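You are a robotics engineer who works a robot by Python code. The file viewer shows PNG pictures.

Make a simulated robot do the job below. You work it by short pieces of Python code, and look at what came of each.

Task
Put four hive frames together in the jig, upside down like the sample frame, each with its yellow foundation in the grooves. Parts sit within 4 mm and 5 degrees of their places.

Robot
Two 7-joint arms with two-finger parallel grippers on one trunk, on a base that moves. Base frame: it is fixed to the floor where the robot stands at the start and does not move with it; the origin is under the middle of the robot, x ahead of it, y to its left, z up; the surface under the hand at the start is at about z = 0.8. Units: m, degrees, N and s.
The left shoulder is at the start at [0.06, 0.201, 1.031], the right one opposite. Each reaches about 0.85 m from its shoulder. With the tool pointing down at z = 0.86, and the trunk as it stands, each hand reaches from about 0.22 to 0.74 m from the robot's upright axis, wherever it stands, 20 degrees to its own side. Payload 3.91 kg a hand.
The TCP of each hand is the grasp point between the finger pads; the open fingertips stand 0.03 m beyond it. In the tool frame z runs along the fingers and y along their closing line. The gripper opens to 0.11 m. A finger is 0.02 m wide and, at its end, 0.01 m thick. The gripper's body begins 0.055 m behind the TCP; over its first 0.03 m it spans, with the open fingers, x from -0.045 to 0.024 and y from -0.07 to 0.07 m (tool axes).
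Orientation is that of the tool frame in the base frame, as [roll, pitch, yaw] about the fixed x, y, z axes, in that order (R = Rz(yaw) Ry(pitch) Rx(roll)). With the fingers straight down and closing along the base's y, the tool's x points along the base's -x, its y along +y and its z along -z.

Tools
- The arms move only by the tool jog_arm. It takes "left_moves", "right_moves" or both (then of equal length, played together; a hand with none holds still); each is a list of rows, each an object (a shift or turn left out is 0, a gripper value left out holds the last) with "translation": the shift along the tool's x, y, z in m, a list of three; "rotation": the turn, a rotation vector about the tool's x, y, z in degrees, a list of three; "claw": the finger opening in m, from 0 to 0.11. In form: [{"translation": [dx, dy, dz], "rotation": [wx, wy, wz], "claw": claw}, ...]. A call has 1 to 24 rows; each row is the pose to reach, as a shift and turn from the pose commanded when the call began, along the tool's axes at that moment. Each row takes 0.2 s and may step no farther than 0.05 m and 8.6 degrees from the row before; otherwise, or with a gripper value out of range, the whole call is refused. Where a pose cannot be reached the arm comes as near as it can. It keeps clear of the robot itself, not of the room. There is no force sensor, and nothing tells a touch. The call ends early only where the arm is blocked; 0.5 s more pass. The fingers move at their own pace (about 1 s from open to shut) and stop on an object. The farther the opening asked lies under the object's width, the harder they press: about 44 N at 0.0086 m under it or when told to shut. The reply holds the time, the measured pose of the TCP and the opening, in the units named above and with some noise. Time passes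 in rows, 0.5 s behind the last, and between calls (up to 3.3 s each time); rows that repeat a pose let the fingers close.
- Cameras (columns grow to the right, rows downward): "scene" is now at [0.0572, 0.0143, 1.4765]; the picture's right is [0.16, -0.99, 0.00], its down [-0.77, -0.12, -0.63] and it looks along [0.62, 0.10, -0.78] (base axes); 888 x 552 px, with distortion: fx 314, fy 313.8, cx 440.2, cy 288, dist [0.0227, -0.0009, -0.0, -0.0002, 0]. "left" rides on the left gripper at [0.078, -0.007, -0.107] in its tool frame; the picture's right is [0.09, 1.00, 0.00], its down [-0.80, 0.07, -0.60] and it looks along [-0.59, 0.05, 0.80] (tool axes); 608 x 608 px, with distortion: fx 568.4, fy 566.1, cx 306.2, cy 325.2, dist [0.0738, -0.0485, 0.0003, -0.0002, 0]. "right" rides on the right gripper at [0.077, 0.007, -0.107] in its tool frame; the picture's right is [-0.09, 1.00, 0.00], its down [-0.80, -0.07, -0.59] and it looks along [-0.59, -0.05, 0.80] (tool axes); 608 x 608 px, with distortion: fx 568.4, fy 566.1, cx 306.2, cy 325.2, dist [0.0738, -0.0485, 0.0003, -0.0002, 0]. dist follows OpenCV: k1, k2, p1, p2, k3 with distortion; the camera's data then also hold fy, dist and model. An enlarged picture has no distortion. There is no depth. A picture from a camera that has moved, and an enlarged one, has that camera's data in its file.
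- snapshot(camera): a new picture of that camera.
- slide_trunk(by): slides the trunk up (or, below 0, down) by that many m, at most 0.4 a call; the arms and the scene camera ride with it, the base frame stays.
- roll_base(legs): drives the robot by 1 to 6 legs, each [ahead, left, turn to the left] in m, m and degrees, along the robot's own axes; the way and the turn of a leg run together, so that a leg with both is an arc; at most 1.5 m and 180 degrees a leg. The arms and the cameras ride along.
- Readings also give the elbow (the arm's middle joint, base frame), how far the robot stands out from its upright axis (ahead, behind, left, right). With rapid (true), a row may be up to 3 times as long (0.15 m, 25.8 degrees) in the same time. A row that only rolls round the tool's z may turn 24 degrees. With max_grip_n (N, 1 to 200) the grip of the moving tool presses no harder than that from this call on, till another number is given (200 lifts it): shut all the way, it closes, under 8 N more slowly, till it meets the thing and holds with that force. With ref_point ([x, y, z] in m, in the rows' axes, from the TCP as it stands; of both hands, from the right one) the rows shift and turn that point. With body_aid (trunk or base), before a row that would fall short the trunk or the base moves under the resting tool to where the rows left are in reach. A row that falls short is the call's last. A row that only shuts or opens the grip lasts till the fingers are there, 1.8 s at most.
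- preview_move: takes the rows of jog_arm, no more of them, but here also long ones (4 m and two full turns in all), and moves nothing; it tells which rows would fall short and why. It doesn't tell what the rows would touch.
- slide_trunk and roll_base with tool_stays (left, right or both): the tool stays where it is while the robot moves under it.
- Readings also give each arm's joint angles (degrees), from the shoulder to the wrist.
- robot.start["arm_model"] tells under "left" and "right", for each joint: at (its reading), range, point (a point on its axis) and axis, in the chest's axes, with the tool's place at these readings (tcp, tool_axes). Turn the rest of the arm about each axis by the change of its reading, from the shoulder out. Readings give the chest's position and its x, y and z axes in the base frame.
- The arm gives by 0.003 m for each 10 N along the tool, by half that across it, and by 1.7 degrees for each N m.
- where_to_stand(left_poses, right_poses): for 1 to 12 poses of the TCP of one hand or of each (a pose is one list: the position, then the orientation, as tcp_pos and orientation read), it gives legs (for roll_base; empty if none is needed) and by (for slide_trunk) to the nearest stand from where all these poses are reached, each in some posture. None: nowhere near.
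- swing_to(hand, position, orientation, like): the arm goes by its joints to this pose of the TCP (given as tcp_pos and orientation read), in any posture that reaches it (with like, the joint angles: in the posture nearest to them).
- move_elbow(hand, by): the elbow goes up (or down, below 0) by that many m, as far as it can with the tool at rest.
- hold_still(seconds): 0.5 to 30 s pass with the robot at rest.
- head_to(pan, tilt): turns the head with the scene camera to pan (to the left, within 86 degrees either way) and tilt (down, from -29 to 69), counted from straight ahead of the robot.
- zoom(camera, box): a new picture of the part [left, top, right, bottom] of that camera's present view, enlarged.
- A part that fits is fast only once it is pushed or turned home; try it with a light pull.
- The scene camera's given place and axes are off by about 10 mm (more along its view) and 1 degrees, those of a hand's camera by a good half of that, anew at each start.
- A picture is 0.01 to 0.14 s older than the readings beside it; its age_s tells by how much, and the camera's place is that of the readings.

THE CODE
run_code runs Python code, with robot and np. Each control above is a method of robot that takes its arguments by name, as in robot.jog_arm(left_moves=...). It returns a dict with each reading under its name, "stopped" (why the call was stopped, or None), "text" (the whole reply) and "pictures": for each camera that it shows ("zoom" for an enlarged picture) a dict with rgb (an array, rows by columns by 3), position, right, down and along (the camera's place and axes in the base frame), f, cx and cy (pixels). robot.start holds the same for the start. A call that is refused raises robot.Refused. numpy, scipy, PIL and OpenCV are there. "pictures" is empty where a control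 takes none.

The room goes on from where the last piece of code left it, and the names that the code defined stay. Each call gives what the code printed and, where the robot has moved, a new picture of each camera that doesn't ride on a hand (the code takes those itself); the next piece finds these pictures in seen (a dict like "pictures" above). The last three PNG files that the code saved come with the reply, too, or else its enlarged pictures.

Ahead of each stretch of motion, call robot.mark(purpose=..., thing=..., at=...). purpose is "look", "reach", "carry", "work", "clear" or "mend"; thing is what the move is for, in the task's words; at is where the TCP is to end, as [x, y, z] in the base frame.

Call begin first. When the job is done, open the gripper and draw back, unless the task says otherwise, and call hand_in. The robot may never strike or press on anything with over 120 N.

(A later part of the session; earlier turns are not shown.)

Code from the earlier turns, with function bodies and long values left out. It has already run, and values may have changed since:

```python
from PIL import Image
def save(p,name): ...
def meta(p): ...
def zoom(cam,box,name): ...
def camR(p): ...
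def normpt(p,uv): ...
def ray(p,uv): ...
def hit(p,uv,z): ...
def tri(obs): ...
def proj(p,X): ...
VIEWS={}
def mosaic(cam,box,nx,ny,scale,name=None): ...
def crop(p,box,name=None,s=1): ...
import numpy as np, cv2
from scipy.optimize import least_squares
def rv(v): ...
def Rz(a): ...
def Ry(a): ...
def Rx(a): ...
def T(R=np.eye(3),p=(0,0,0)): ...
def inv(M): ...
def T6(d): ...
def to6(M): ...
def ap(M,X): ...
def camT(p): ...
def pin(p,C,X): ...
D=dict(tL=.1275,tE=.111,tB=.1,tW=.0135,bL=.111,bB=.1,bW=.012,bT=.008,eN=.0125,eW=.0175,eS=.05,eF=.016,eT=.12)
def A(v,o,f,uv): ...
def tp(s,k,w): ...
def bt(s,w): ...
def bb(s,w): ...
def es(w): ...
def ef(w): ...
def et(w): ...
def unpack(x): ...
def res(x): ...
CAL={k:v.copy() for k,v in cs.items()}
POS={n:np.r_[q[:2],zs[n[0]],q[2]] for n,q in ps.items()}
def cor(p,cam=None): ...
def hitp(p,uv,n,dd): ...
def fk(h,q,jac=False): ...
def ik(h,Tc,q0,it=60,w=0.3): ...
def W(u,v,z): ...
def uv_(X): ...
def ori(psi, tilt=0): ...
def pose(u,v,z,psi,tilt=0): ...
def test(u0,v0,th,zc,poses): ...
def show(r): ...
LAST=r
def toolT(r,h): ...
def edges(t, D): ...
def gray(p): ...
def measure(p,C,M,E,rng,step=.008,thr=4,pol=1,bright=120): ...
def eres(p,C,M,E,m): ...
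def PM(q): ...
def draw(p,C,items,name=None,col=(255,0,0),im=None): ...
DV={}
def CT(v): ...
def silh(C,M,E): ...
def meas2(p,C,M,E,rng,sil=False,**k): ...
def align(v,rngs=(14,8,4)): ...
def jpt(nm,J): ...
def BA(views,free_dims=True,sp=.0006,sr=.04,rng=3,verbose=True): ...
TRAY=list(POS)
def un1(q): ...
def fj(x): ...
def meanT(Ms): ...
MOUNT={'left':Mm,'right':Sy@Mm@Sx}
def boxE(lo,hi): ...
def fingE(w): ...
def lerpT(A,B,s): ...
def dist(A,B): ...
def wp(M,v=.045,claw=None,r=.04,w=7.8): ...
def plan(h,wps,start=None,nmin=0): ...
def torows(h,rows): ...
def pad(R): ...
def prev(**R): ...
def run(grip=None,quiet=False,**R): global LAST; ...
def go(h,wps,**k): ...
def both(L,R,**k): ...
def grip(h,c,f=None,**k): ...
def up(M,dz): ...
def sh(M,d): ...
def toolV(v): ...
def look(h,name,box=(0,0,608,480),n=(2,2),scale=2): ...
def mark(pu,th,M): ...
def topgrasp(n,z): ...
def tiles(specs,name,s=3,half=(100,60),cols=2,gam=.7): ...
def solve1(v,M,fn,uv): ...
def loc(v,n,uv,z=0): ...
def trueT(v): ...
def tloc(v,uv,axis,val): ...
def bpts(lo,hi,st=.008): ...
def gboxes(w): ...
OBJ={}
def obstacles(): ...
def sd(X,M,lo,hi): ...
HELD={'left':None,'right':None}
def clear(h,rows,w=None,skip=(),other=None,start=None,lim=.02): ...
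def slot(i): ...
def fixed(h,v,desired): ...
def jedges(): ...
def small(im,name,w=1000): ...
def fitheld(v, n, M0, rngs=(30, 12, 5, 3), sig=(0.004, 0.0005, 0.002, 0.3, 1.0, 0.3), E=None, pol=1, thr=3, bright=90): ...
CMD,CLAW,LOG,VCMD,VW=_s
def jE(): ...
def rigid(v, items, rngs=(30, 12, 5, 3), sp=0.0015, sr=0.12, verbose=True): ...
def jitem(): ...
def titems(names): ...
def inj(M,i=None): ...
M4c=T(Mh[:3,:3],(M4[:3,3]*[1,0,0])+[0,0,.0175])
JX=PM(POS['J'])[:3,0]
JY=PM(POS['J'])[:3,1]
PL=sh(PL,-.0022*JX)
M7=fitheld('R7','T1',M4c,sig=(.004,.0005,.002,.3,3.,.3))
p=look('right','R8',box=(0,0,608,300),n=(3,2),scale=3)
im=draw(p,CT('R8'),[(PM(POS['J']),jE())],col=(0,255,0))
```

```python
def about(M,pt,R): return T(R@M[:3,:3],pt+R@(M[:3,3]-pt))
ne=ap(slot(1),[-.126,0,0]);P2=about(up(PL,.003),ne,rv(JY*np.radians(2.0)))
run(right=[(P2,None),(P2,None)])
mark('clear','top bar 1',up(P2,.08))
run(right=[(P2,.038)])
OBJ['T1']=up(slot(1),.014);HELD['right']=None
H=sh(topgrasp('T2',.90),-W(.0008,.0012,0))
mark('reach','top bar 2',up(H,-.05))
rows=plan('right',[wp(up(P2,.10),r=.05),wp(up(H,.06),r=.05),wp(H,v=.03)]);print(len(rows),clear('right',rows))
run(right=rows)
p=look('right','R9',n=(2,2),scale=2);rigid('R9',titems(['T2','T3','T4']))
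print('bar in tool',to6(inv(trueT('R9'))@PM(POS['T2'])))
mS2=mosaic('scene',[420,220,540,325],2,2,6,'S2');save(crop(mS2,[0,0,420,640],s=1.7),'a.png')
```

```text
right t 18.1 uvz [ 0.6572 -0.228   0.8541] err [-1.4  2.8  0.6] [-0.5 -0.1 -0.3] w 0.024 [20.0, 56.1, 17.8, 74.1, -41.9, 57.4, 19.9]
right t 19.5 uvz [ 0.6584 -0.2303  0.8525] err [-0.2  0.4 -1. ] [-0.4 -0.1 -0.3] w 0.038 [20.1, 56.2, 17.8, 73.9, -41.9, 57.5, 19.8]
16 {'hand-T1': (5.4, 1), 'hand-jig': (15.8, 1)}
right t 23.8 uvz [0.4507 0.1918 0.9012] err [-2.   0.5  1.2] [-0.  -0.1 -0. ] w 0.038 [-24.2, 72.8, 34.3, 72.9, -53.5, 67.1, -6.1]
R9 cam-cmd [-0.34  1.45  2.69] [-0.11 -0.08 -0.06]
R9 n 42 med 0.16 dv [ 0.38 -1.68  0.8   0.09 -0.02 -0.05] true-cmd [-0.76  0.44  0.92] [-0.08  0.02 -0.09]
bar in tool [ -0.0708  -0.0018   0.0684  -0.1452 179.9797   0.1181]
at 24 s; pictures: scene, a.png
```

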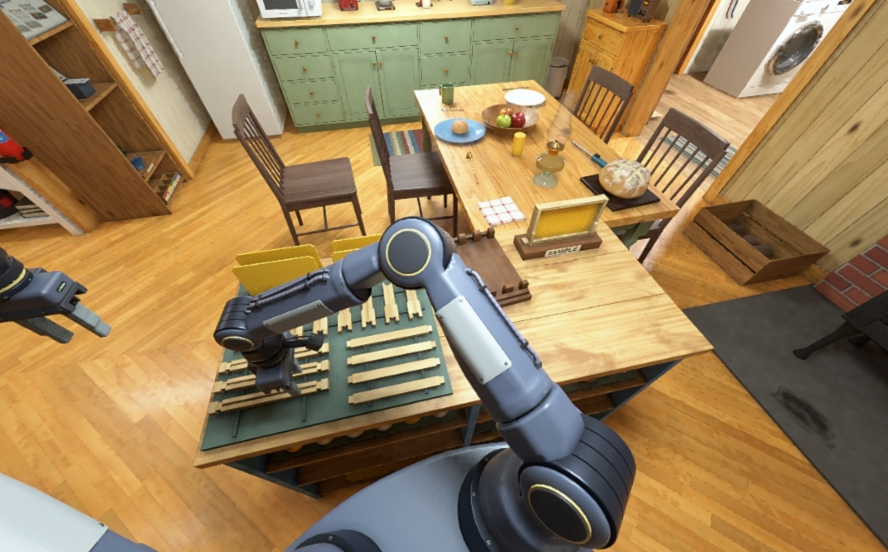

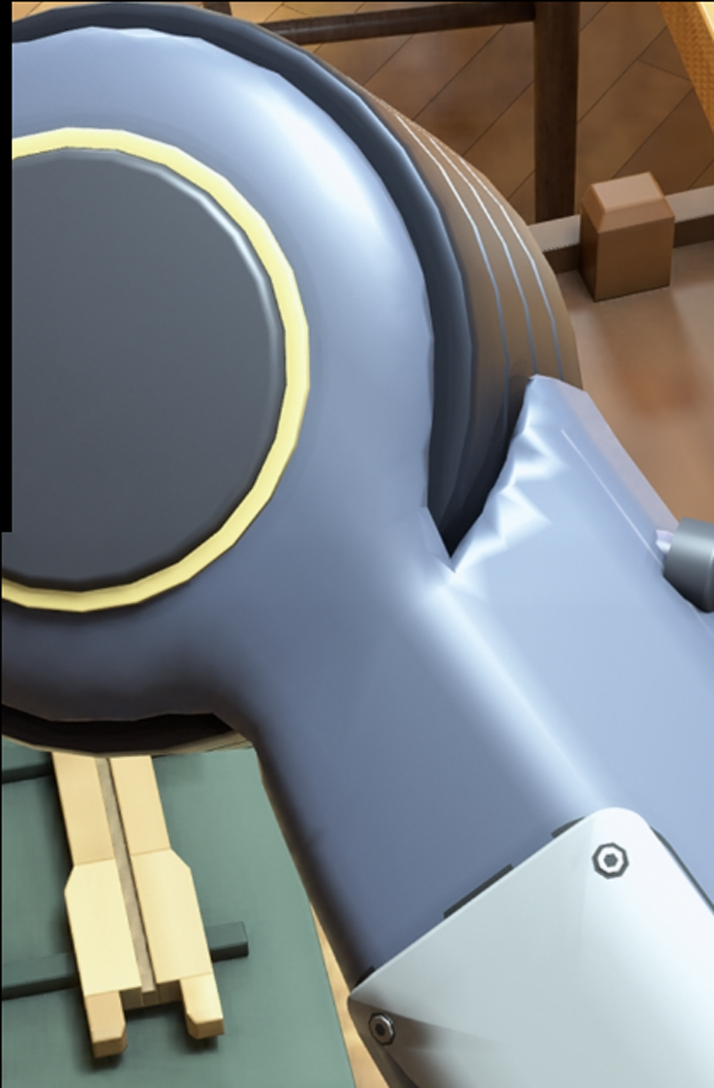

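```python
def pick_top(n,v,i,off):
    G=topgrasp(n,.851);Gc=fixed('right',v,G)
    go('right',[wp(up(Gc,.025),v=.03,r=.01),wp(Gc,v=.02)],quiet=True);grip('right',.015,quiet=True)
    assert .021<LAST['right_width']<.027
    look('right',v+'g',box=(0,0,608,400),n=(1,1),scale=1.5);Mh=inv(G)@OBJ[n]
    M=fitheld(v+'g',n,Mh,sig=(.004,.0003,.0007,.1,.2,.1));HELD['right']=(n,M);TRAY.remove(n);del OBJ[n]
    PL=sh(up(slot(i),.014)@inv(M),-W(*off));mark('carry','top bar %d'%i,PL)
    rows=plan('right',[wp(up(Gc,.10),r=.06),wp(pose(.56,-.19-.03*(i-1),.96,15),r=.07),wp(up(PL,.085),r=.035),wp(up(PL,.045),v=.03,r=0),wp(up(PL,.018),v=.015)]);c=clear('right',rows,w=.025,lim=.025);print(len(rows),c)
    assert not any('-F' in k for k in c)
    run(right=rows);return PL,M
PL,M=pick_top('T2','R9',2,(-.0013,.001,0))
p=look('right','R10',box=(0,0,608,400),n=(3,2),scale=3);DV['R10']=np.zeros(6)
M=fitheld('R10','T2',M,sig=(.002,.0003,.0007,.1,.2,.1))
im=draw(p,CT('R10'),[(PM(POS['J']),jE()),(OBJ['T1'],edges('T',D))],col=(0,255,0));im=draw(p,CT('R10'),[(trueT('R10')@M,edges('T',D))],im=im);Image.fromarray(im[:700]).save('b.png')
print(ap(inv(slot(2))@trueT('R10')@M,[[-.1258,0,-.014],[.1258,0,-.014]])*1000)
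z=zoom('scene',[425,225,505,320],'a.png')
```

```text
R9g cam-cmd [0.79 0.55 0.18] [-0.22  0.26 -0.05]
held T2 [ 0.69 -0.08 -0.98  0.01 -0.01 -0.37] n 17 med 0.31
18 {'T2-tooth': (1.0, 17), 'T2-rail': (5.8, 18), 'hand-T3': (11.7, 1), 'T2-mat': (13.4, 1), 'hand-mat': (14.9, 1), 'T2-jig': (18.0, 18), 'hand-T1': (18.5, 18), 'hand-jig': (19.5, 18), 'T2-T3': (21.9, 1)}
right t 29.5 uvz [ 0.6655 -0.2799  0.8706] err [-0.1  2.2  0.9] [-0.2 -0.2 -0.3] w 0.0242 [24.3, 52.5, 17.2, 73.7, -40.3, 56.6, 13.6]
R10 cam-cmd [-0.87  0.36  1.53] [-0.26 -0.22 -0.24]
held T2 [ 0.11  0.15 -0.19 -0.03  0.02  0.02] n 14 med 0.8
[[-125.4313   -0.5812   19.5199]
 [ 126.1653    0.3786   20.408 ]]
at 30 s; pictures: scene, b.png, a.png
```

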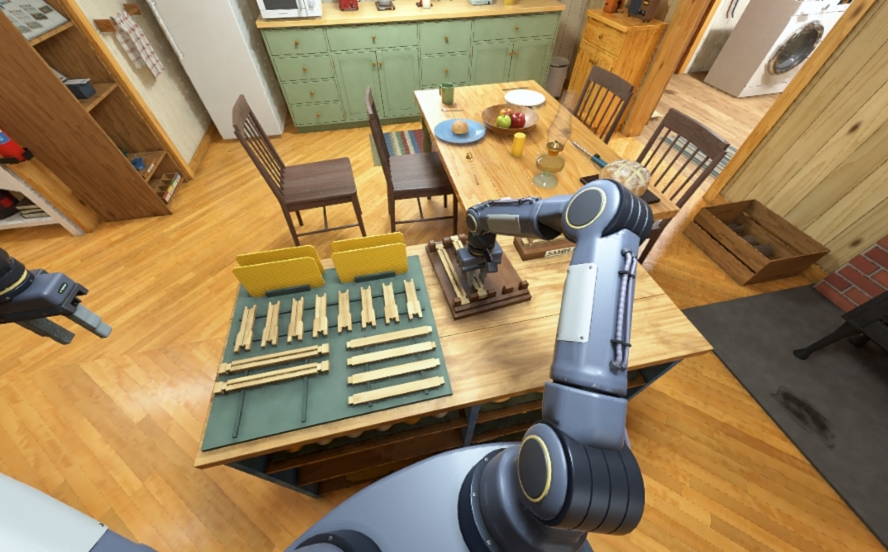

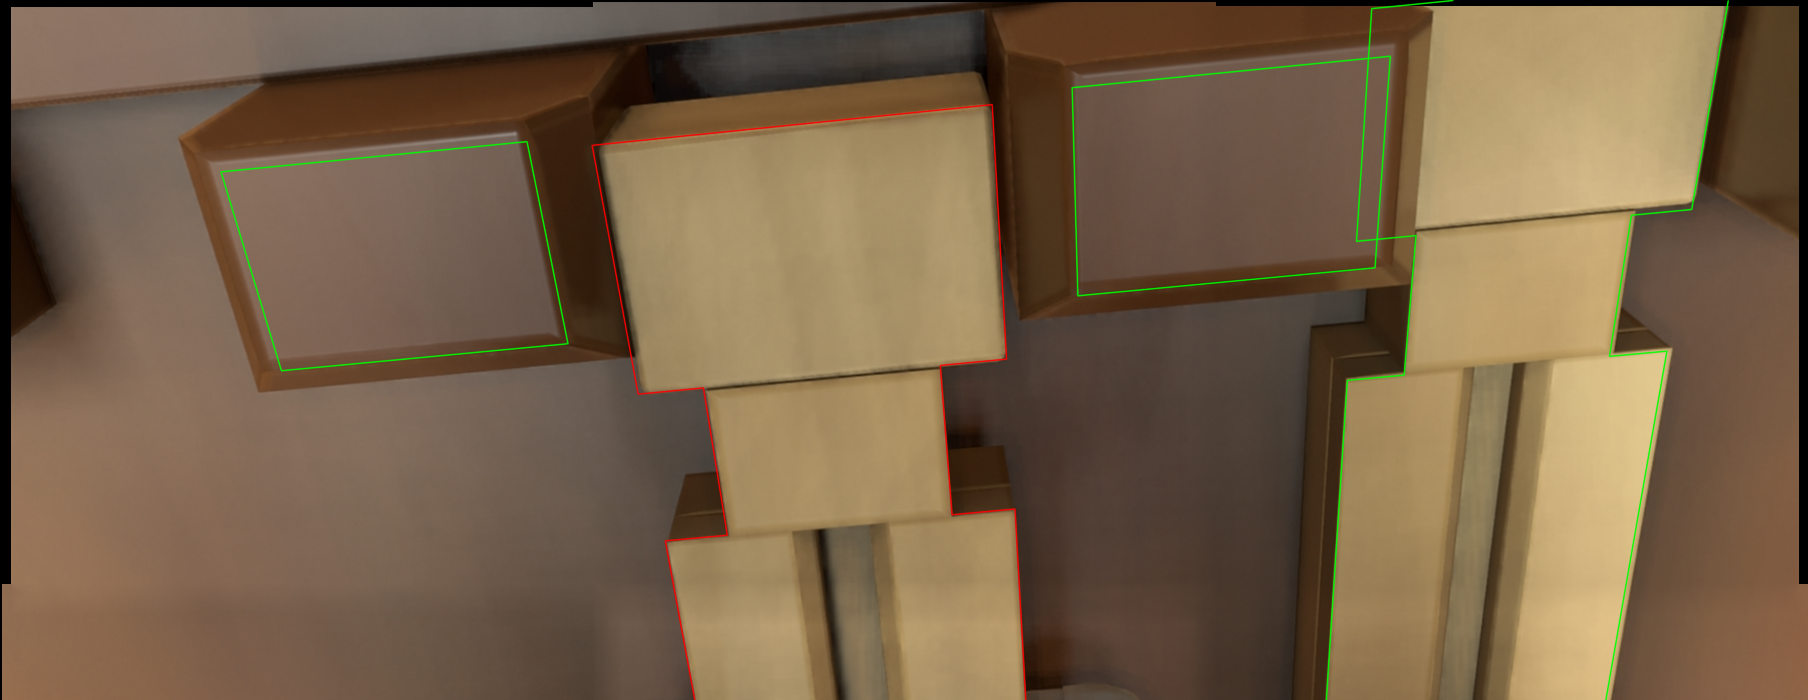

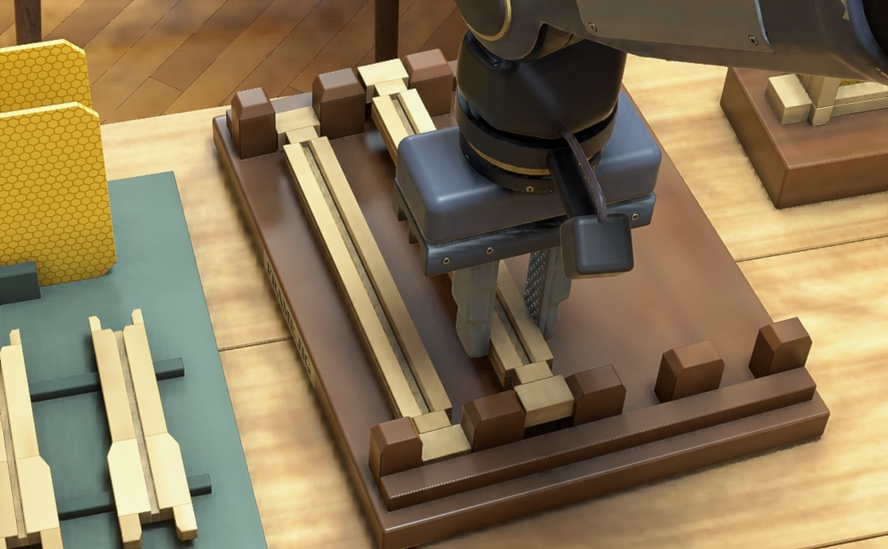

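```python
print(loc('R10','J',(820,29),.0122),loc('R7','J',(800,120),.0122),loc('R4','J',(810,37),.0122))
def lower_top(PL,dx,dy,dz=0):
    P=sh(PL,dx*JX+dy*JY+[0,0,dz])
    run(right=[(up(P,.0175),None),(up(P,.009),None),(up(P,0),None)]);return P
P=lower_top(PL,-.0017,.0002,-.001)
p=look('right','R11',box=(0,0,608,300),n=(3,1),scale=3);DV['R11']=np.zeros(6)
im=draw(p,CT('R11'),[(PM(POS['J']),jE()),(OBJ['T1'],edges('T',D))],col=(0,255,0));small(im[:600],'b.png',1200)
z=zoom('scene',[425,225,485,270],'a.png')
```

```text
[-127.7203   26.9756   12.2   ] [-126.1746   78.4952   12.2   ] [-127.0723   79.4153   12.2   ]
right t 30.5 uvz [ 0.6652 -0.2804  0.8562] err [1.4 1.7 5.5] [-0.2 -0.8 -0.2] w 0.0242 [24.6, 53.9, 16.4, 74.1, -40.9, 54.2, 14.0]
R11 cam-cmd [0.24 1.3  5.89] [-0.12 -0.84 -0.19]
at 30 s; pictures: scene, b.png, a.png
```

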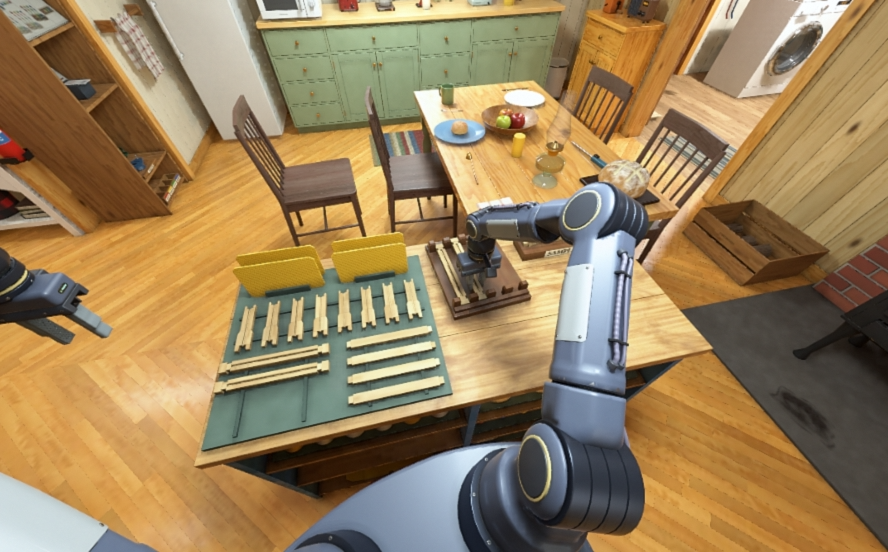

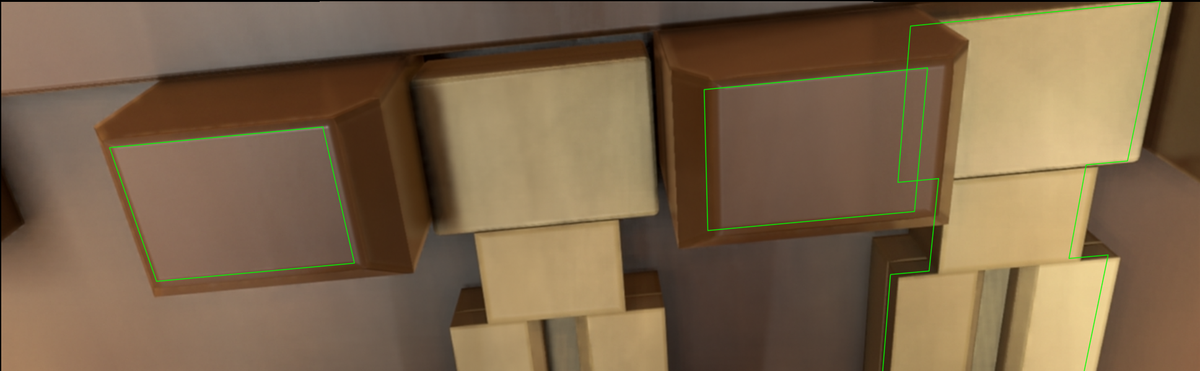

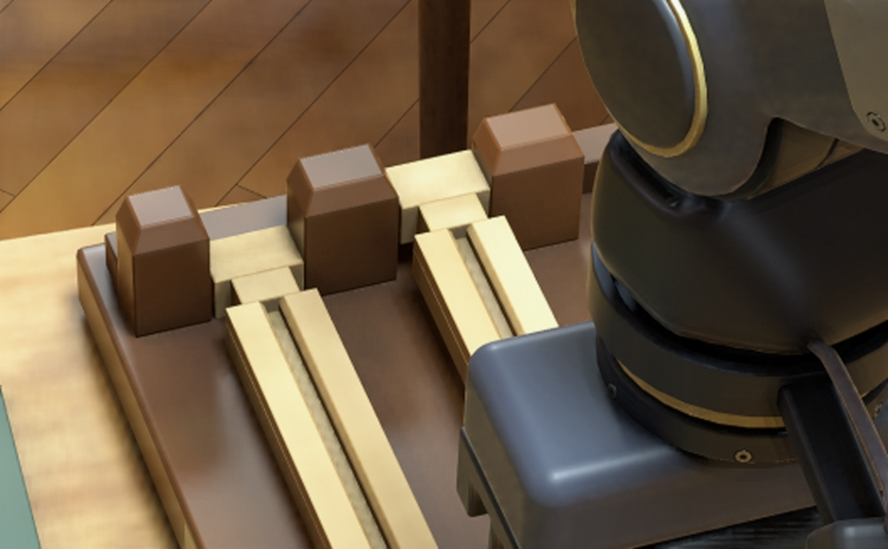

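```python
ne=ap(slot(2),[-.126,0,0]);mark('mend','top bar 2',P)
A_=sh(about(up(P,.004),ne,rv(JY*np.radians(-3))),-.0012*JX)
B_=sh(about(up(P,.002),ne,rv(JY*np.radians(1.0))),-.0012*JX)
run(right=[(A_,None)]*3+[(lerpT(A_,B_,s),None) for s in(.35,.7,1)])
p=look('right','R12',box=(0,0,608,300),n=(3,1),scale=3);DV['R12']=np.zeros(6)
im=draw(p,CT('R12'),[(PM(POS['J']),jE()),(OBJ['T1'],edges('T',D))],col=(0,255,0));small(im[:600],'b.png',1200)
z=zoom('scene',[425,225,485,270],'a.png')
```

```text
right t 32.0 uvz [ 0.665  -0.2815  0.8528] err [1.8 0.6 1.1] [-0.1 -0.2 -0.3] w 0.0242 [24.2, 54.5, 16.2, 72.9, -40.3, 56.1, 13.4]
R12 cam-cmd [0.24 2.89 3.24] [-0.1  -0.19 -0.29]
at 32 s; pictures: scene, b.png, a.png
```

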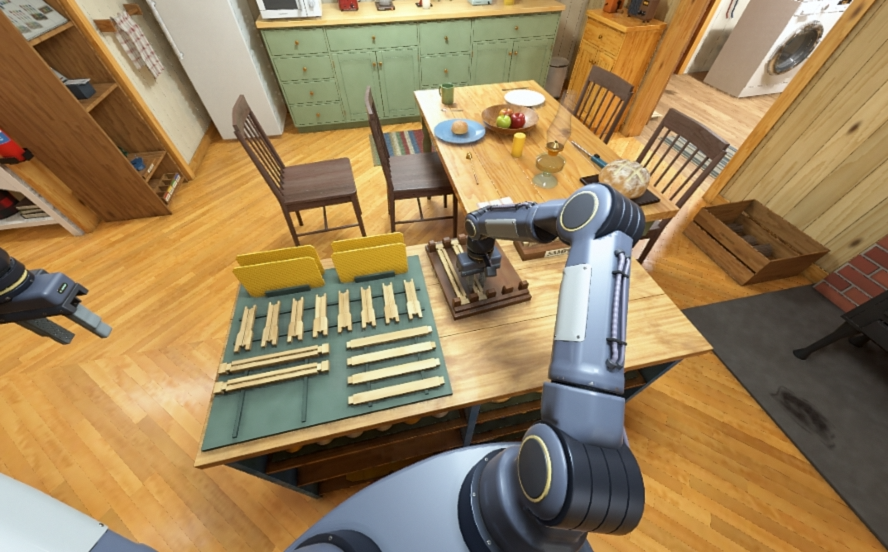

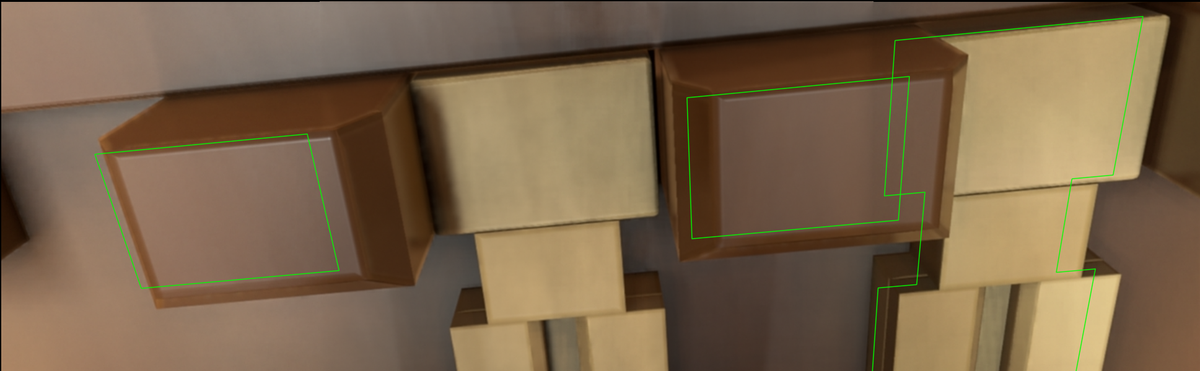

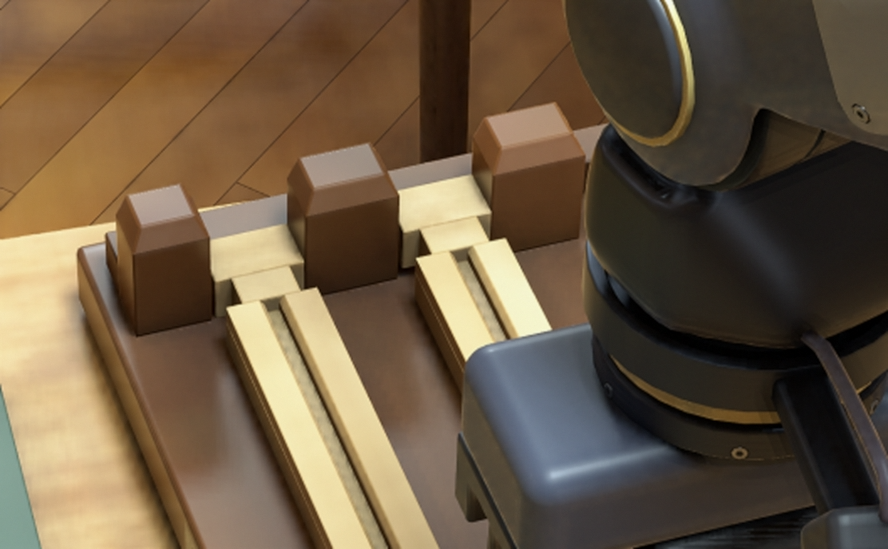

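```python
def release_top(n,i,nxt):
    P=CMD['right'];mark('clear','top bar %d'%i,up(P,.08));run(right=[(P,.038)],quiet=True)
    OBJ[n]=up(slot(i),.014);HELD['right']=None
    if nxt:
        H=topgrasp(nxt,.90);mark('reach','top bar %d'%(i+1),up(H,-.05))
        rows=plan('right',[wp(up(P,.10),r=.05),wp(up(H,.06),r=.05),wp(H,v=.03)]);print(len(rows),clear('right',rows));run(right=rows)
        v='R'+nxt;look('right',v);rigid(v,titems([k for k in TRAY if k[0]=='T' or k in('E3','E4','E5')]));print('bar in tool',to6(inv(trueT(v))@PM(POS[nxt])));return v
def do_top(n,v,i):
    G=topgrasp(n,.851);Gc=fixed('right',v,G)
    go('right',[wp(up(Gc,.025),v=.03,r=.01),wp(Gc,v=.02)],quiet=True);grip('right',.015,quiet=True)
    assert .021<LAST['right_width']<.027
    look('right',v+'g',box=(0,0,608,400),n=(1,1),scale=1.5);Mh=inv(G)@OBJ[n]
    M=fitheld(v+'g',n,Mh,sig=(.004,.0003,.0007,.1,.2,.1));M=T(Mh[:3,:3],M[:3,3]*[1,0,1]);HELD['right']=(n,M);TRAY.remove(n);del OBJ[n]
    PL=sh(up(slot(i),.014)@inv(M),-.001*JY);mark('carry','top bar %d'%i,PL);ne=ap(slot(i),[-.126,0,0])
    A=about(PL,ne,rv(JY*np.radians(-3.5)));A1=sh(up(A,.003),.0025*JX);A2=sh(up(A,.002),-.0022*JX);B=sh(up(PL,.0005),-.0018*JX)
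    rows=plan('right',[wp(up(Gc,.10),r=.06),wp(pose(.56,-.19-.03*(i-1),.96,15),r=.07),wp(up(A1,.08),r=.035),wp(up(A1,.04),v=.03,r=0),wp(A1,v=.016)]);c=clear('right',rows,w=.025,lim=.025);print(len(rows),c)
    assert not any('-F' in k for k in c)
    run(right=rows);run(right=[(A2,None)]*2+[(lerpT(A2,B,s),None) for s in(.3,.65,1)])
    p=look('right',v+'p',box=(0,0,608,300),n=(3,1),scale=3);small(p['rgb'][:600],'b.png',1000)
    z=zoom('scene',[425,220,505,280],'a.png')
v=release_top('T2',2,'T3');do_top('T3',v,3)
```

```text
16 {'hand-T2': (5.6, 1), 'hand-T1': (11.0, 1), 'hand-jig': (14.4, 1)}
right t 36.2 uvz [0.5016 0.1924 0.8989] err [ 0.1 -0.2 -1.1] [-0.1 -0.1  0.2] w 0.0382 [-23.0, 76.0, 33.0, 62.9, -52.2, 70.0, -14.4]
RT3 cam-cmd [-0.26 -0.4  -0.69] [-0.17 -0.1   0.14]
RT3 n 42 med 0.12 dv [-1.28  0.56  0.76  0.05 -0.04 -0.01] true-cmd [ 1.19  0.29 -1.03] [-0.13 -0.05  0.15]
bar in tool [  -0.0697    0.0012    0.0666   -0.2428 -179.952    -0.2071]
RT3g cam-cmd [ 0.26 -0.41  0.34] [ 0.19  0.08 -0.06]
held T3 [-0.61 -0.1  -0.49 -0.   -0.07  0.33] n 17 med 0.37
20 {'T3-tooth': (1.1, 19), 'T3-jig': (3.0, 20), 'T3-rail': (3.3, 20), 'hand-jig': (7.7, 20), 'hand-T4': (13.7, 1), 'T3-mat': (14.3, 1), 'hand-mat': (16.4, 1), 'hand-T2': (17.7, 20), 'T3-table': (23.2, 20), 'T3-T4': (23.9, 1)}
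right t 42.5 uvz [ 0.6686 -0.3332  0.8568] err [ 0.6  1.  -1.7] [-0.1 -0.2 -0.2] w 0.0244 [29.7, 51.6, 15.9, 74.1, -39.6, 51.0, 7.2]
right t 43.7 uvz [ 0.6647 -0.3326  0.8518] err [-1.1  1.8 -0.8] [-0.2 -0.2 -0.2] w 0.0243 [29.1, 53.4, 15.6, 71.3, -38.8, 55.2, 6.2]
RT3p cam-cmd [-1.93 -0.02  0.45] [-0.14 -0.15 -0.11]
at 44 s; pictures: scene, b.png, a.png
```

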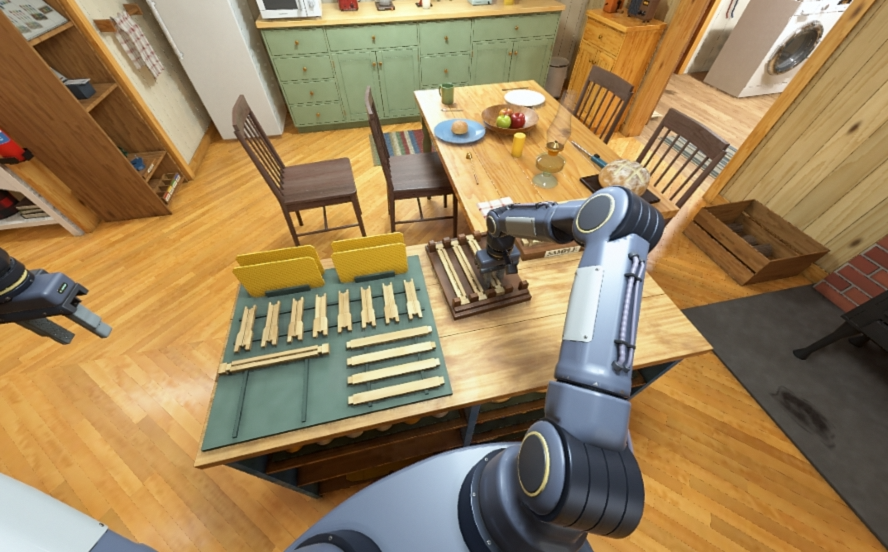

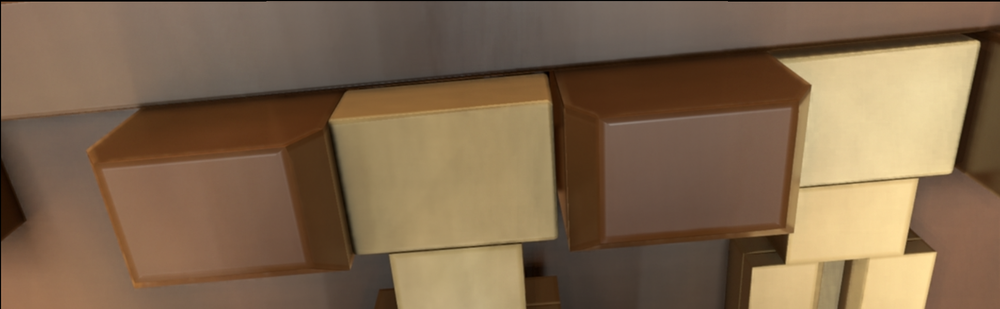

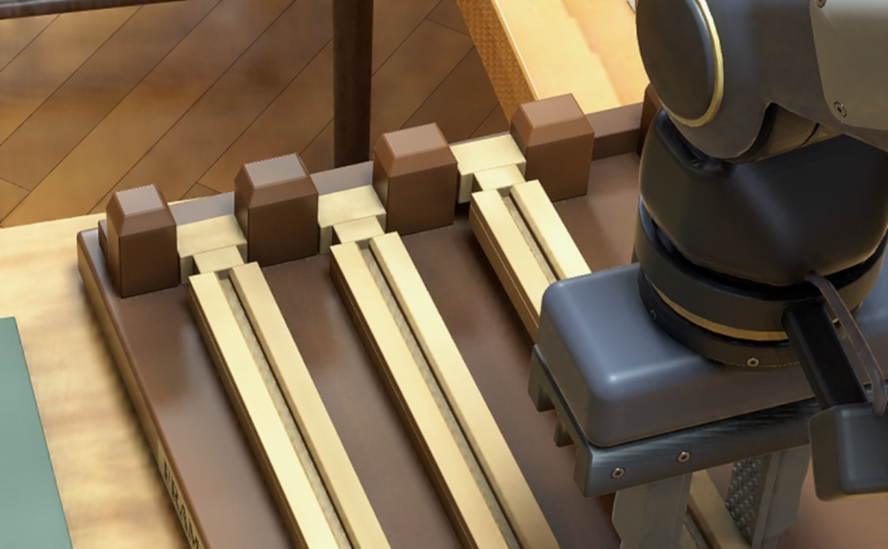

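```python
p=look('right','R13',box=(0,0,608,480),n=(3,3),scale=3);DV['R13']=np.zeros(6)
M=HELD['right'][1];print(to6(M))
im=draw(p,CT('R13'),[(PM(POS['J']),jE()),(OBJ['T2'],edges('T',D))],col=(0,255,0));im=draw(p,CT('R13'),[(trueT('R13')@M,edges('T',D))],im=im);Image.fromarray(im[:,300:1500]).save('b.png')
z=zoom('scene',[455,225,490,250],'a.png')
```

```text
R13 cam-cmd [-1.93 -0.02  0.45] [-0.14 -0.15 -0.11]
[ -0.0706  -0.       0.0179   0.     180.       0.    ]
at 44 s; pictures: b.png, a.png
```

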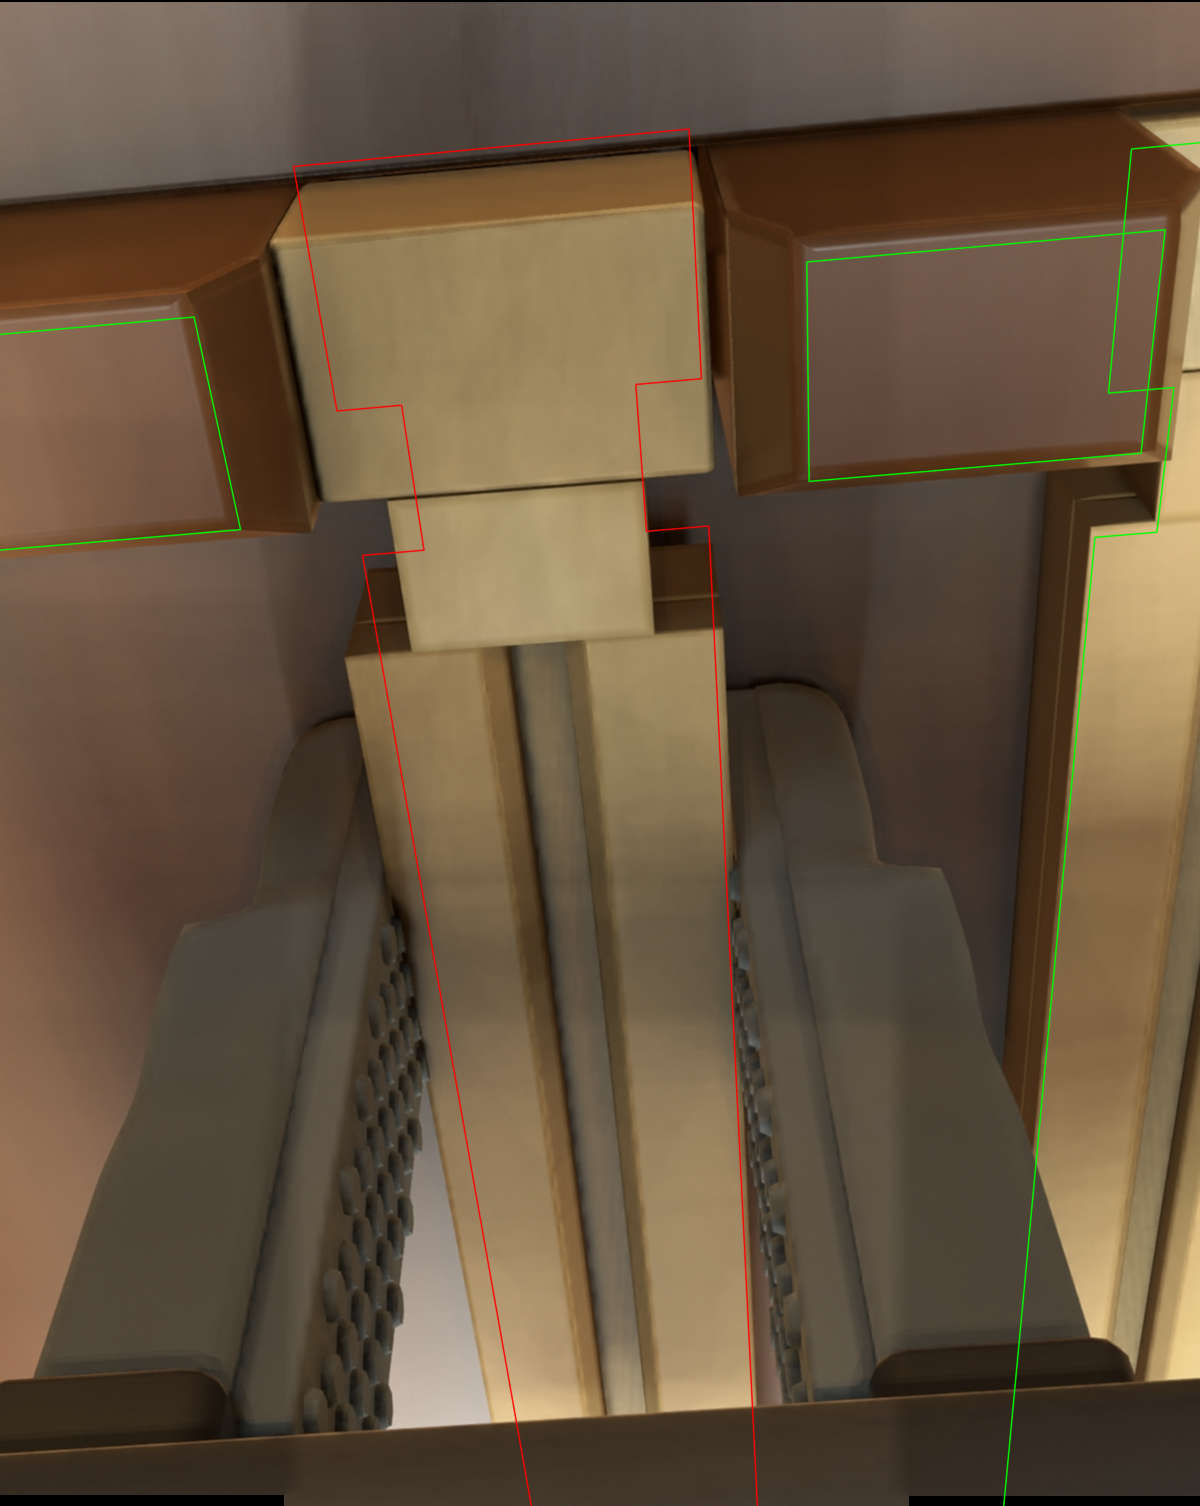

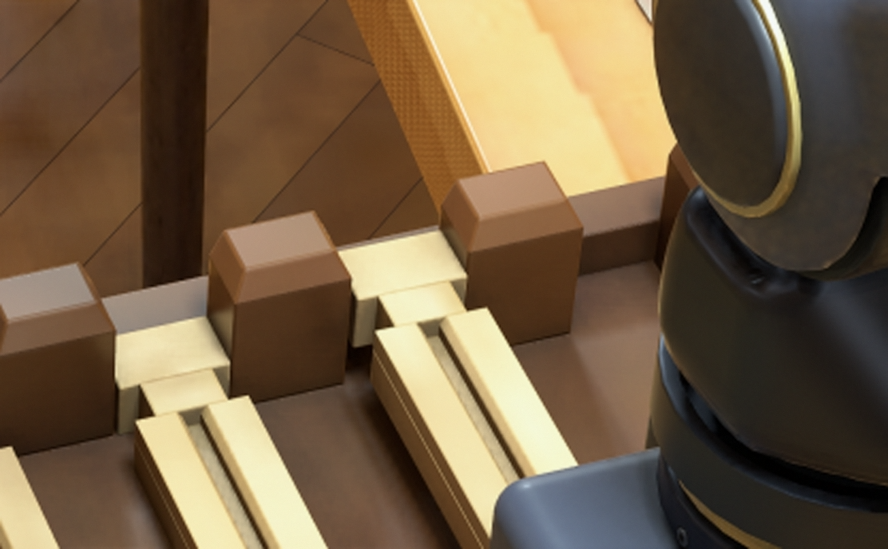

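```python
p=VIEWS['R13'];C=MOUNT['right']@T6(CAL['right'])
X=np.array([(-D['tL'],-D['tW'],0),(-D['tL'],D['tW'],0),(-D['tE'],-D['tW'],0),(-D['tE'],D['tW'],0),(-D['tB'],-D['tW'],0),(-D['tB'],D['tW'],0)]);q=np.array([(272,244),(703,205),(322,503),(714,471),(346,657),(723,628)])+[300,0]
s=least_squares(lambda x:np.r_[(pin(p,C,ap(T6(x)@M,X))-q).ravel(),x[1]/.0005,x[3]/.3,x[4]/3,x[5]/.5],np.zeros(6),x_scale=[.001]*3+[.1]*3);print(s.x)
M13=fitheld('R13','T3',T6(s.x)@M,rngs=(8,5,3),sig=(.004,.0005,.004,.3,3.,.3));print(to6(M13))
print(ap(inv(slot(3))@trueT('R13')@M13,[[-.1258,0,-.014],[-.056,0,-.014],[.1258,0,-.014]])*1000)
for q in((562,258),(613,528),(1025,210),(1037,492)):print(loc('R13','J',q,.029))
print(loc('R13','J',(800,165),.0122))
im=VIEWS['RT3g']['rgb'];Image.fromarray(im).save('a.png')
for c,r in LOG[-6:]:print(r['time_s'],r['right_width'],uv_(np.array(r['right_tcp_pos'])),uv_(c['right'][:3,3]),r['chest position'])
```

```text
[-0.0012 -0.0001 -0.0139 -0.1305 -1.9717  0.1399]
held T3 [-0.56  0.05  1.79 -0.13  0.99 -0.11] n 11 med 0.82
[ -0.0729  -0.       0.0046  -0.0562 179.0198  -0.4112]
[[-126.9327   -0.7738   11.9777]
 [ -57.1463   -0.6847   13.3564]
 [ 124.618    -0.4527   16.9476]]
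[-127.4879  -39.8138   29.    ]
[-111.2915  -39.8635   29.    ]
[-127.8011  -13.2901   29.    ]
[-111.2951  -13.1936   29.    ]
[-127.9135  -26.6501   12.2   ]
32.6 0.038 [ 0.6637 -0.2827  0.8523] [ 0.6632 -0.2821  0.8517] [0.059, -0.038, 1.0915]
36.2 0.0382 [0.5016 0.1924 0.8989] [0.5015 0.1925 0.9   ] [0.0583, -0.0366, 1.091]
37.2 0.0382 [0.502  0.1922 0.8503] [0.5004 0.1922 0.852 ] [0.0583, -0.0366, 1.091]
38.0 0.0243 [0.5016 0.1924 0.8504] [0.5004 0.1922 0.852 ] [0.0583, -0.0367, 1.0909]
42.5 0.0244 [ 0.6686 -0.3332  0.8568] [ 0.6681 -0.3342  0.8585] [0.0603, -0.0376, 1.0901]
43.7 0.0243 [ 0.6647 -0.3326  0.8518] [ 0.6658 -0.3344  0.8526] [0.0586, -0.0368, 1.0923]
at 44 s; pictures: a.png
```

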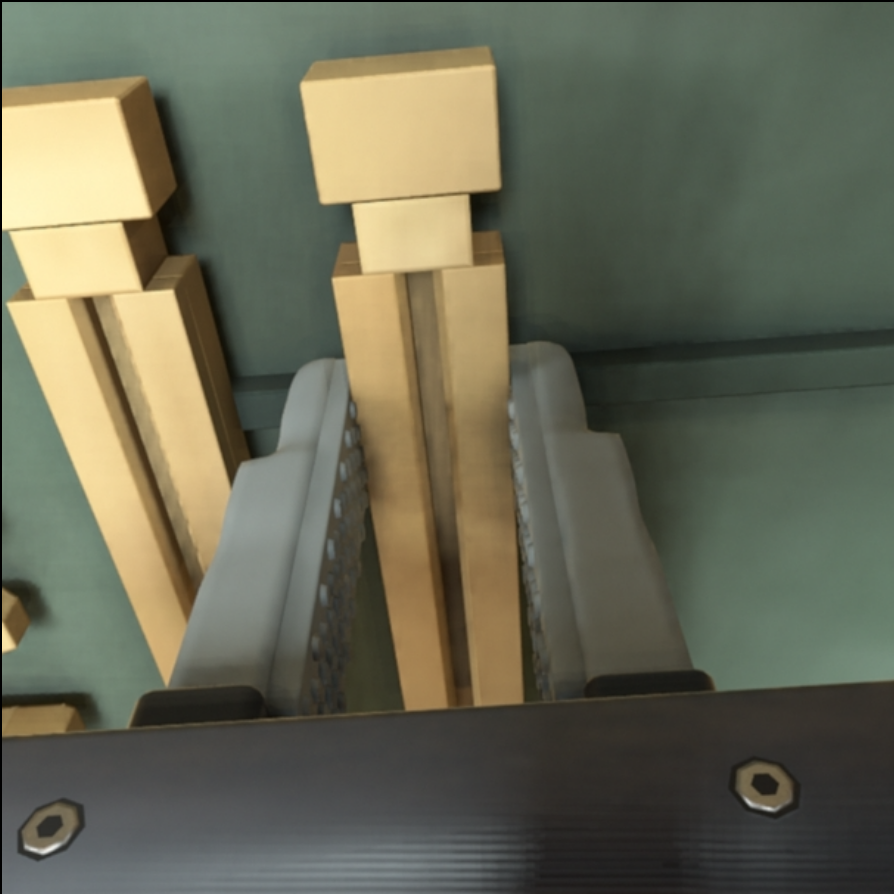

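```python
mark('clear','top bar 3',CMD['right']);run(right=[(CMD['right'],.038)])
p=look('right','R14',box=(0,0,608,300),n=(3,1),scale=3);small(p['rgb'][:700],'b.png',1200)
z=zoom('scene',[455,225,490,250],'a.png')
```

```text
right t 45.4 uvz [ 0.6662 -0.3334  0.8513] err [ 0.4  1.  -1.3] [-0.2 -0.1 -0.2] w 0.0384 [29.2, 53.4, 15.6, 71.0, -38.7, 55.4, 6.0]
R14 cam-cmd [-0.82 -0.73  1.39] [-0.12 -0.25 -0.14]
at 45 s; pictures: scene, b.png, a.png
```

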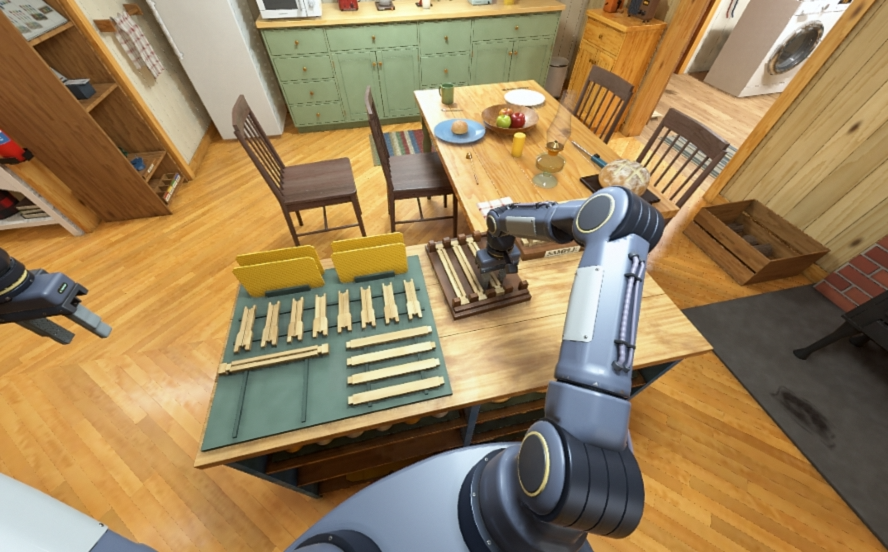

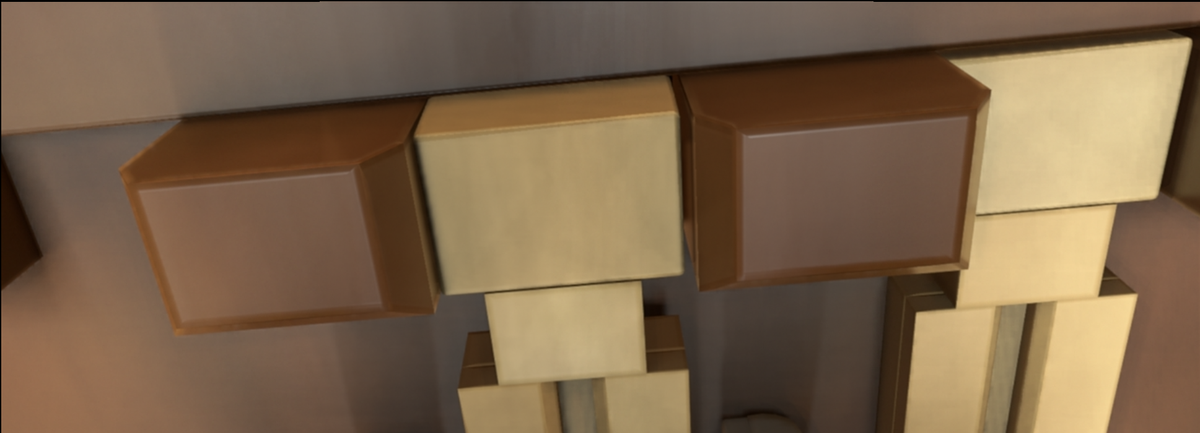

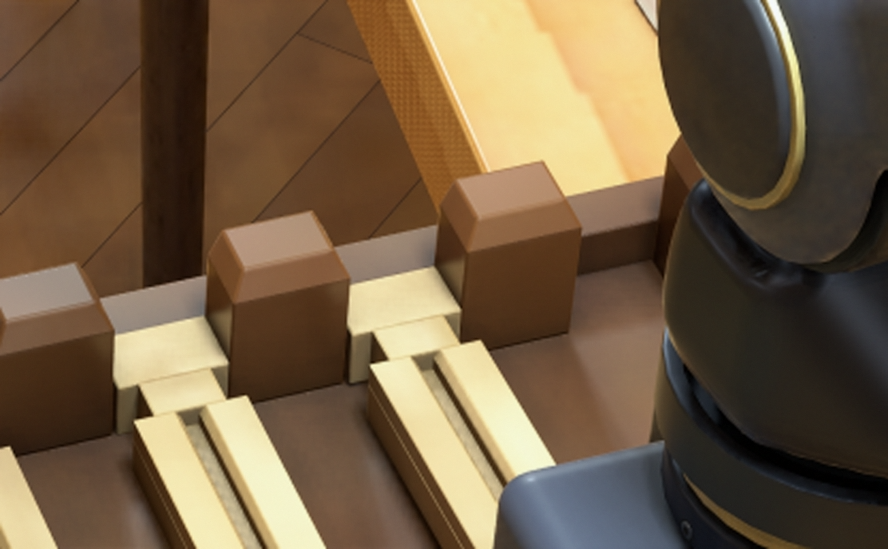

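```python
P=CMD['right'];mark('mend','top bar 3',P)
Q=up(P,.008)
run(right=[(Q,.03)],quiet=True);grip('right',.015,f=12)
Q2=sh(Q,.0025*JX);Q3=about(up(Q2,.0035),ap(slot(3),[.126,0,0]),rv(JY*np.radians(-2.7)))
print(to6(inv(Q2)@Q3))
run(right=[(Q2,None)]*2+[(lerpT(Q2,up(Q3,-.0035),s),None) for s in(.5,1)])
p=look('right','R15',box=(0,0,608,300),n=(3,1),scale=3);small(p['rgb'][:700],'b.png',1000)
```

```text
right t 47.2 uvz [ 0.6656 -0.3325  0.8601] err [-0.2  1.9 -0.5] [-0.4 -0.1 -0. ] w 0.0246 [29.0, 52.6, 15.8, 71.1, -38.2, 56.2, 5.9]
[ 0.0019  0.      0.0058 -0.     -2.7    -0.    ]
right t 48.4 uvz [ 0.6645 -0.3329  0.8532] err [-1.9  1.5  1.8] [-0.1  0.2 -0.1] w 0.0246 [29.4, 52.3, 15.3, 73.5, -39.2, 51.7, 7.0]
R15 cam-cmd [-1.26  0.73  1.19] [-0.21  0.14 -0.13]
at 48 s; pictures: scene, b.png
```

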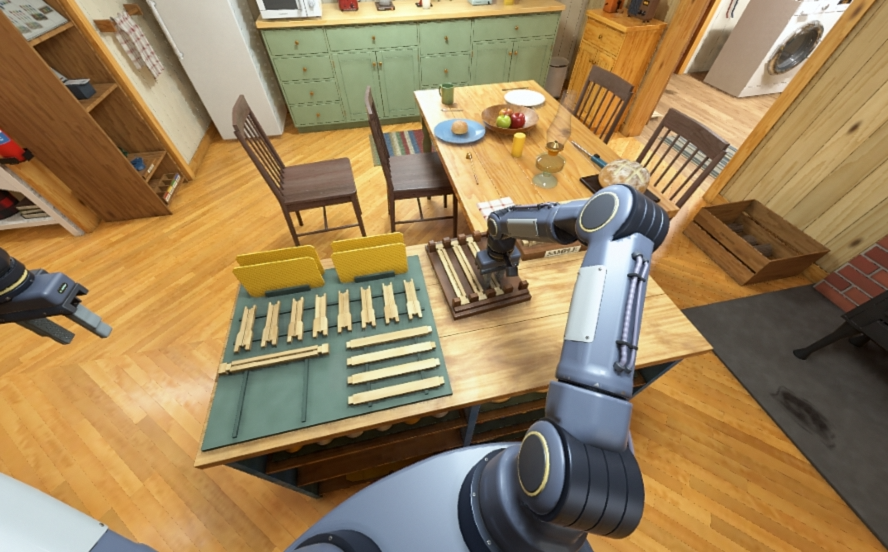

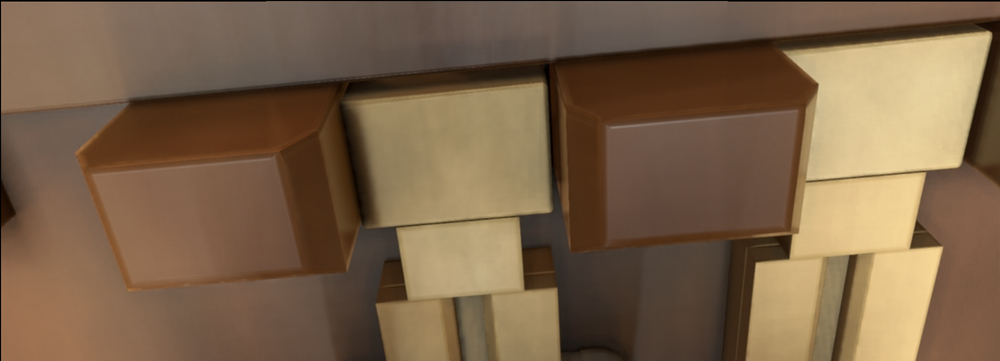

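```python
v=release_top('T3',3,'T4')
n='T4';i=4
G=topgrasp(n,.851);Gc=fixed('right',v,G)
go('right',[wp(up(Gc,.025),v=.03,r=.01),wp(Gc,v=.02)],quiet=True,grip=200);grip('right',.012)
assert .021<LAST['right_width']<.027
look('right',v+'g',box=(0,0,608,400),n=(1,1),scale=1.5);Mh=inv(G)@OBJ[n]
M=fitheld(v+'g',n,Mh,sig=(.004,.0003,.0007,.1,.2,.1));M=T(Mh[:3,:3],M[:3,3]*[1,0,1]);HELD['right']=(n,M);TRAY.remove(n);del OBJ[n]
PL=sh(up(slot(i),.014)@inv(M),-.0007*JY);mark('carry','top bar %d'%i,PL);ne=ap(slot(i),[-.126,0,0])
A_=about(PL,ne,rv(JY*np.radians(-3)));A1=sh(up(A_,.003),.003*JX)
rows=plan('right',[wp(up(Gc,.10),r=.06),wp(pose(.56,-.26,.96,15),r=.07),wp(up(A1,.085),r=.035),wp(up(A1,.04),v=.025)]);c=clear('right',rows,w=.025,lim=.025);print(len(rows),c)
assert not any('-F' in k for k in c)
run(right=rows)
p=look('right','R16',box=(0,0,608,400),n=(3,2),scale=3);DV['R16']=np.zeros(6)
M2=fitheld('R16','T4',M,sig=(.002,.0003,.002,.1,1,.1))
im=draw(p,CT('R16'),[(PM(POS['J']),jE()),(OBJ['T3'],edges('T',D))],col=(0,255,0));im=draw(p,CT('R16'),[(trueT('R16')@M,edges('T',D))],im=im);Image.fromarray(im[:700]).save('b.png')
print(ap(inv(slot(4))@trueT('R16')@M,[[-.1258,0,-.014],[.1258,0,-.014]])*1000)
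```

```text
17 {'hand-T3': (5.5, 1), 'hand-T2': (11.2, 1), 'hand-jig': (13.7, 1)}
right t 53.6 uvz [0.5497 0.193  0.8994] err [ 0.2  0.5 -0.6] [-0.2  0.1 -0.1] w 0.0377 [-23.3, 79.5, 31.2, 50.6, -49.9, 74.1, -23.7]
RT4 cam-cmd [0.5  1.85 1.54] [-0.26  0.17 -0.05]
RT4 n 43 med 0.13 dv [-0.22 -1.31  0.54 -0.04  0.02 -0.05] true-cmd [0.62 1.18 0.38] [-0.24  0.13 -0.1 ]
bar in tool [ -0.069    0.0002   0.0677  -0.1619 179.8716   0.3844]
right t 55.4 uvz [0.5475 0.1934 0.8514] err [-1.6  1.9  0.8] [-0.   0.1 -0.1] w 0.0238 [-21.8, 83.6, 30.5, 51.8, -52.8, 69.1, -22.2]
RT4g cam-cmd [-0.61  0.27  0.19] [ 0.01  0.15 -0.24]
held T4 [-0.18 -0.1  -0.7  -0.   -0.04  0.25] n 17 med 0.47
18 {'T4-tooth': (7.1, 18), 'T4-mat': (13.6, 1), 'hand-mat': (15.4, 1), 'hand-sample': (18.3, 18), 'hand-E3': (21.3, 1), 'hand-E4': (21.7, 1)}
right t 60.1 uvz [ 0.6737 -0.3845  0.8963] err [-0.1  1.3 -1.5] [ 0.2 -0.2 -0.3] w 0.0238 [33.4, 48.6, 17.0, 68.5, -36.2, 57.7, -1.4]
R16 cam-cmd [-0.55  0.7  -2.23] [ 0.07 -0.13 -0.27]
held T4 [ 0.12  0.12 -0.33 -0.05 -0.62 -0.02] n 15 med 0.67
[[-123.2018   -0.2548   40.6548]
 [ 128.0196    0.9121   54.4026]]
at 60 s; pictures: scene, b.png
```

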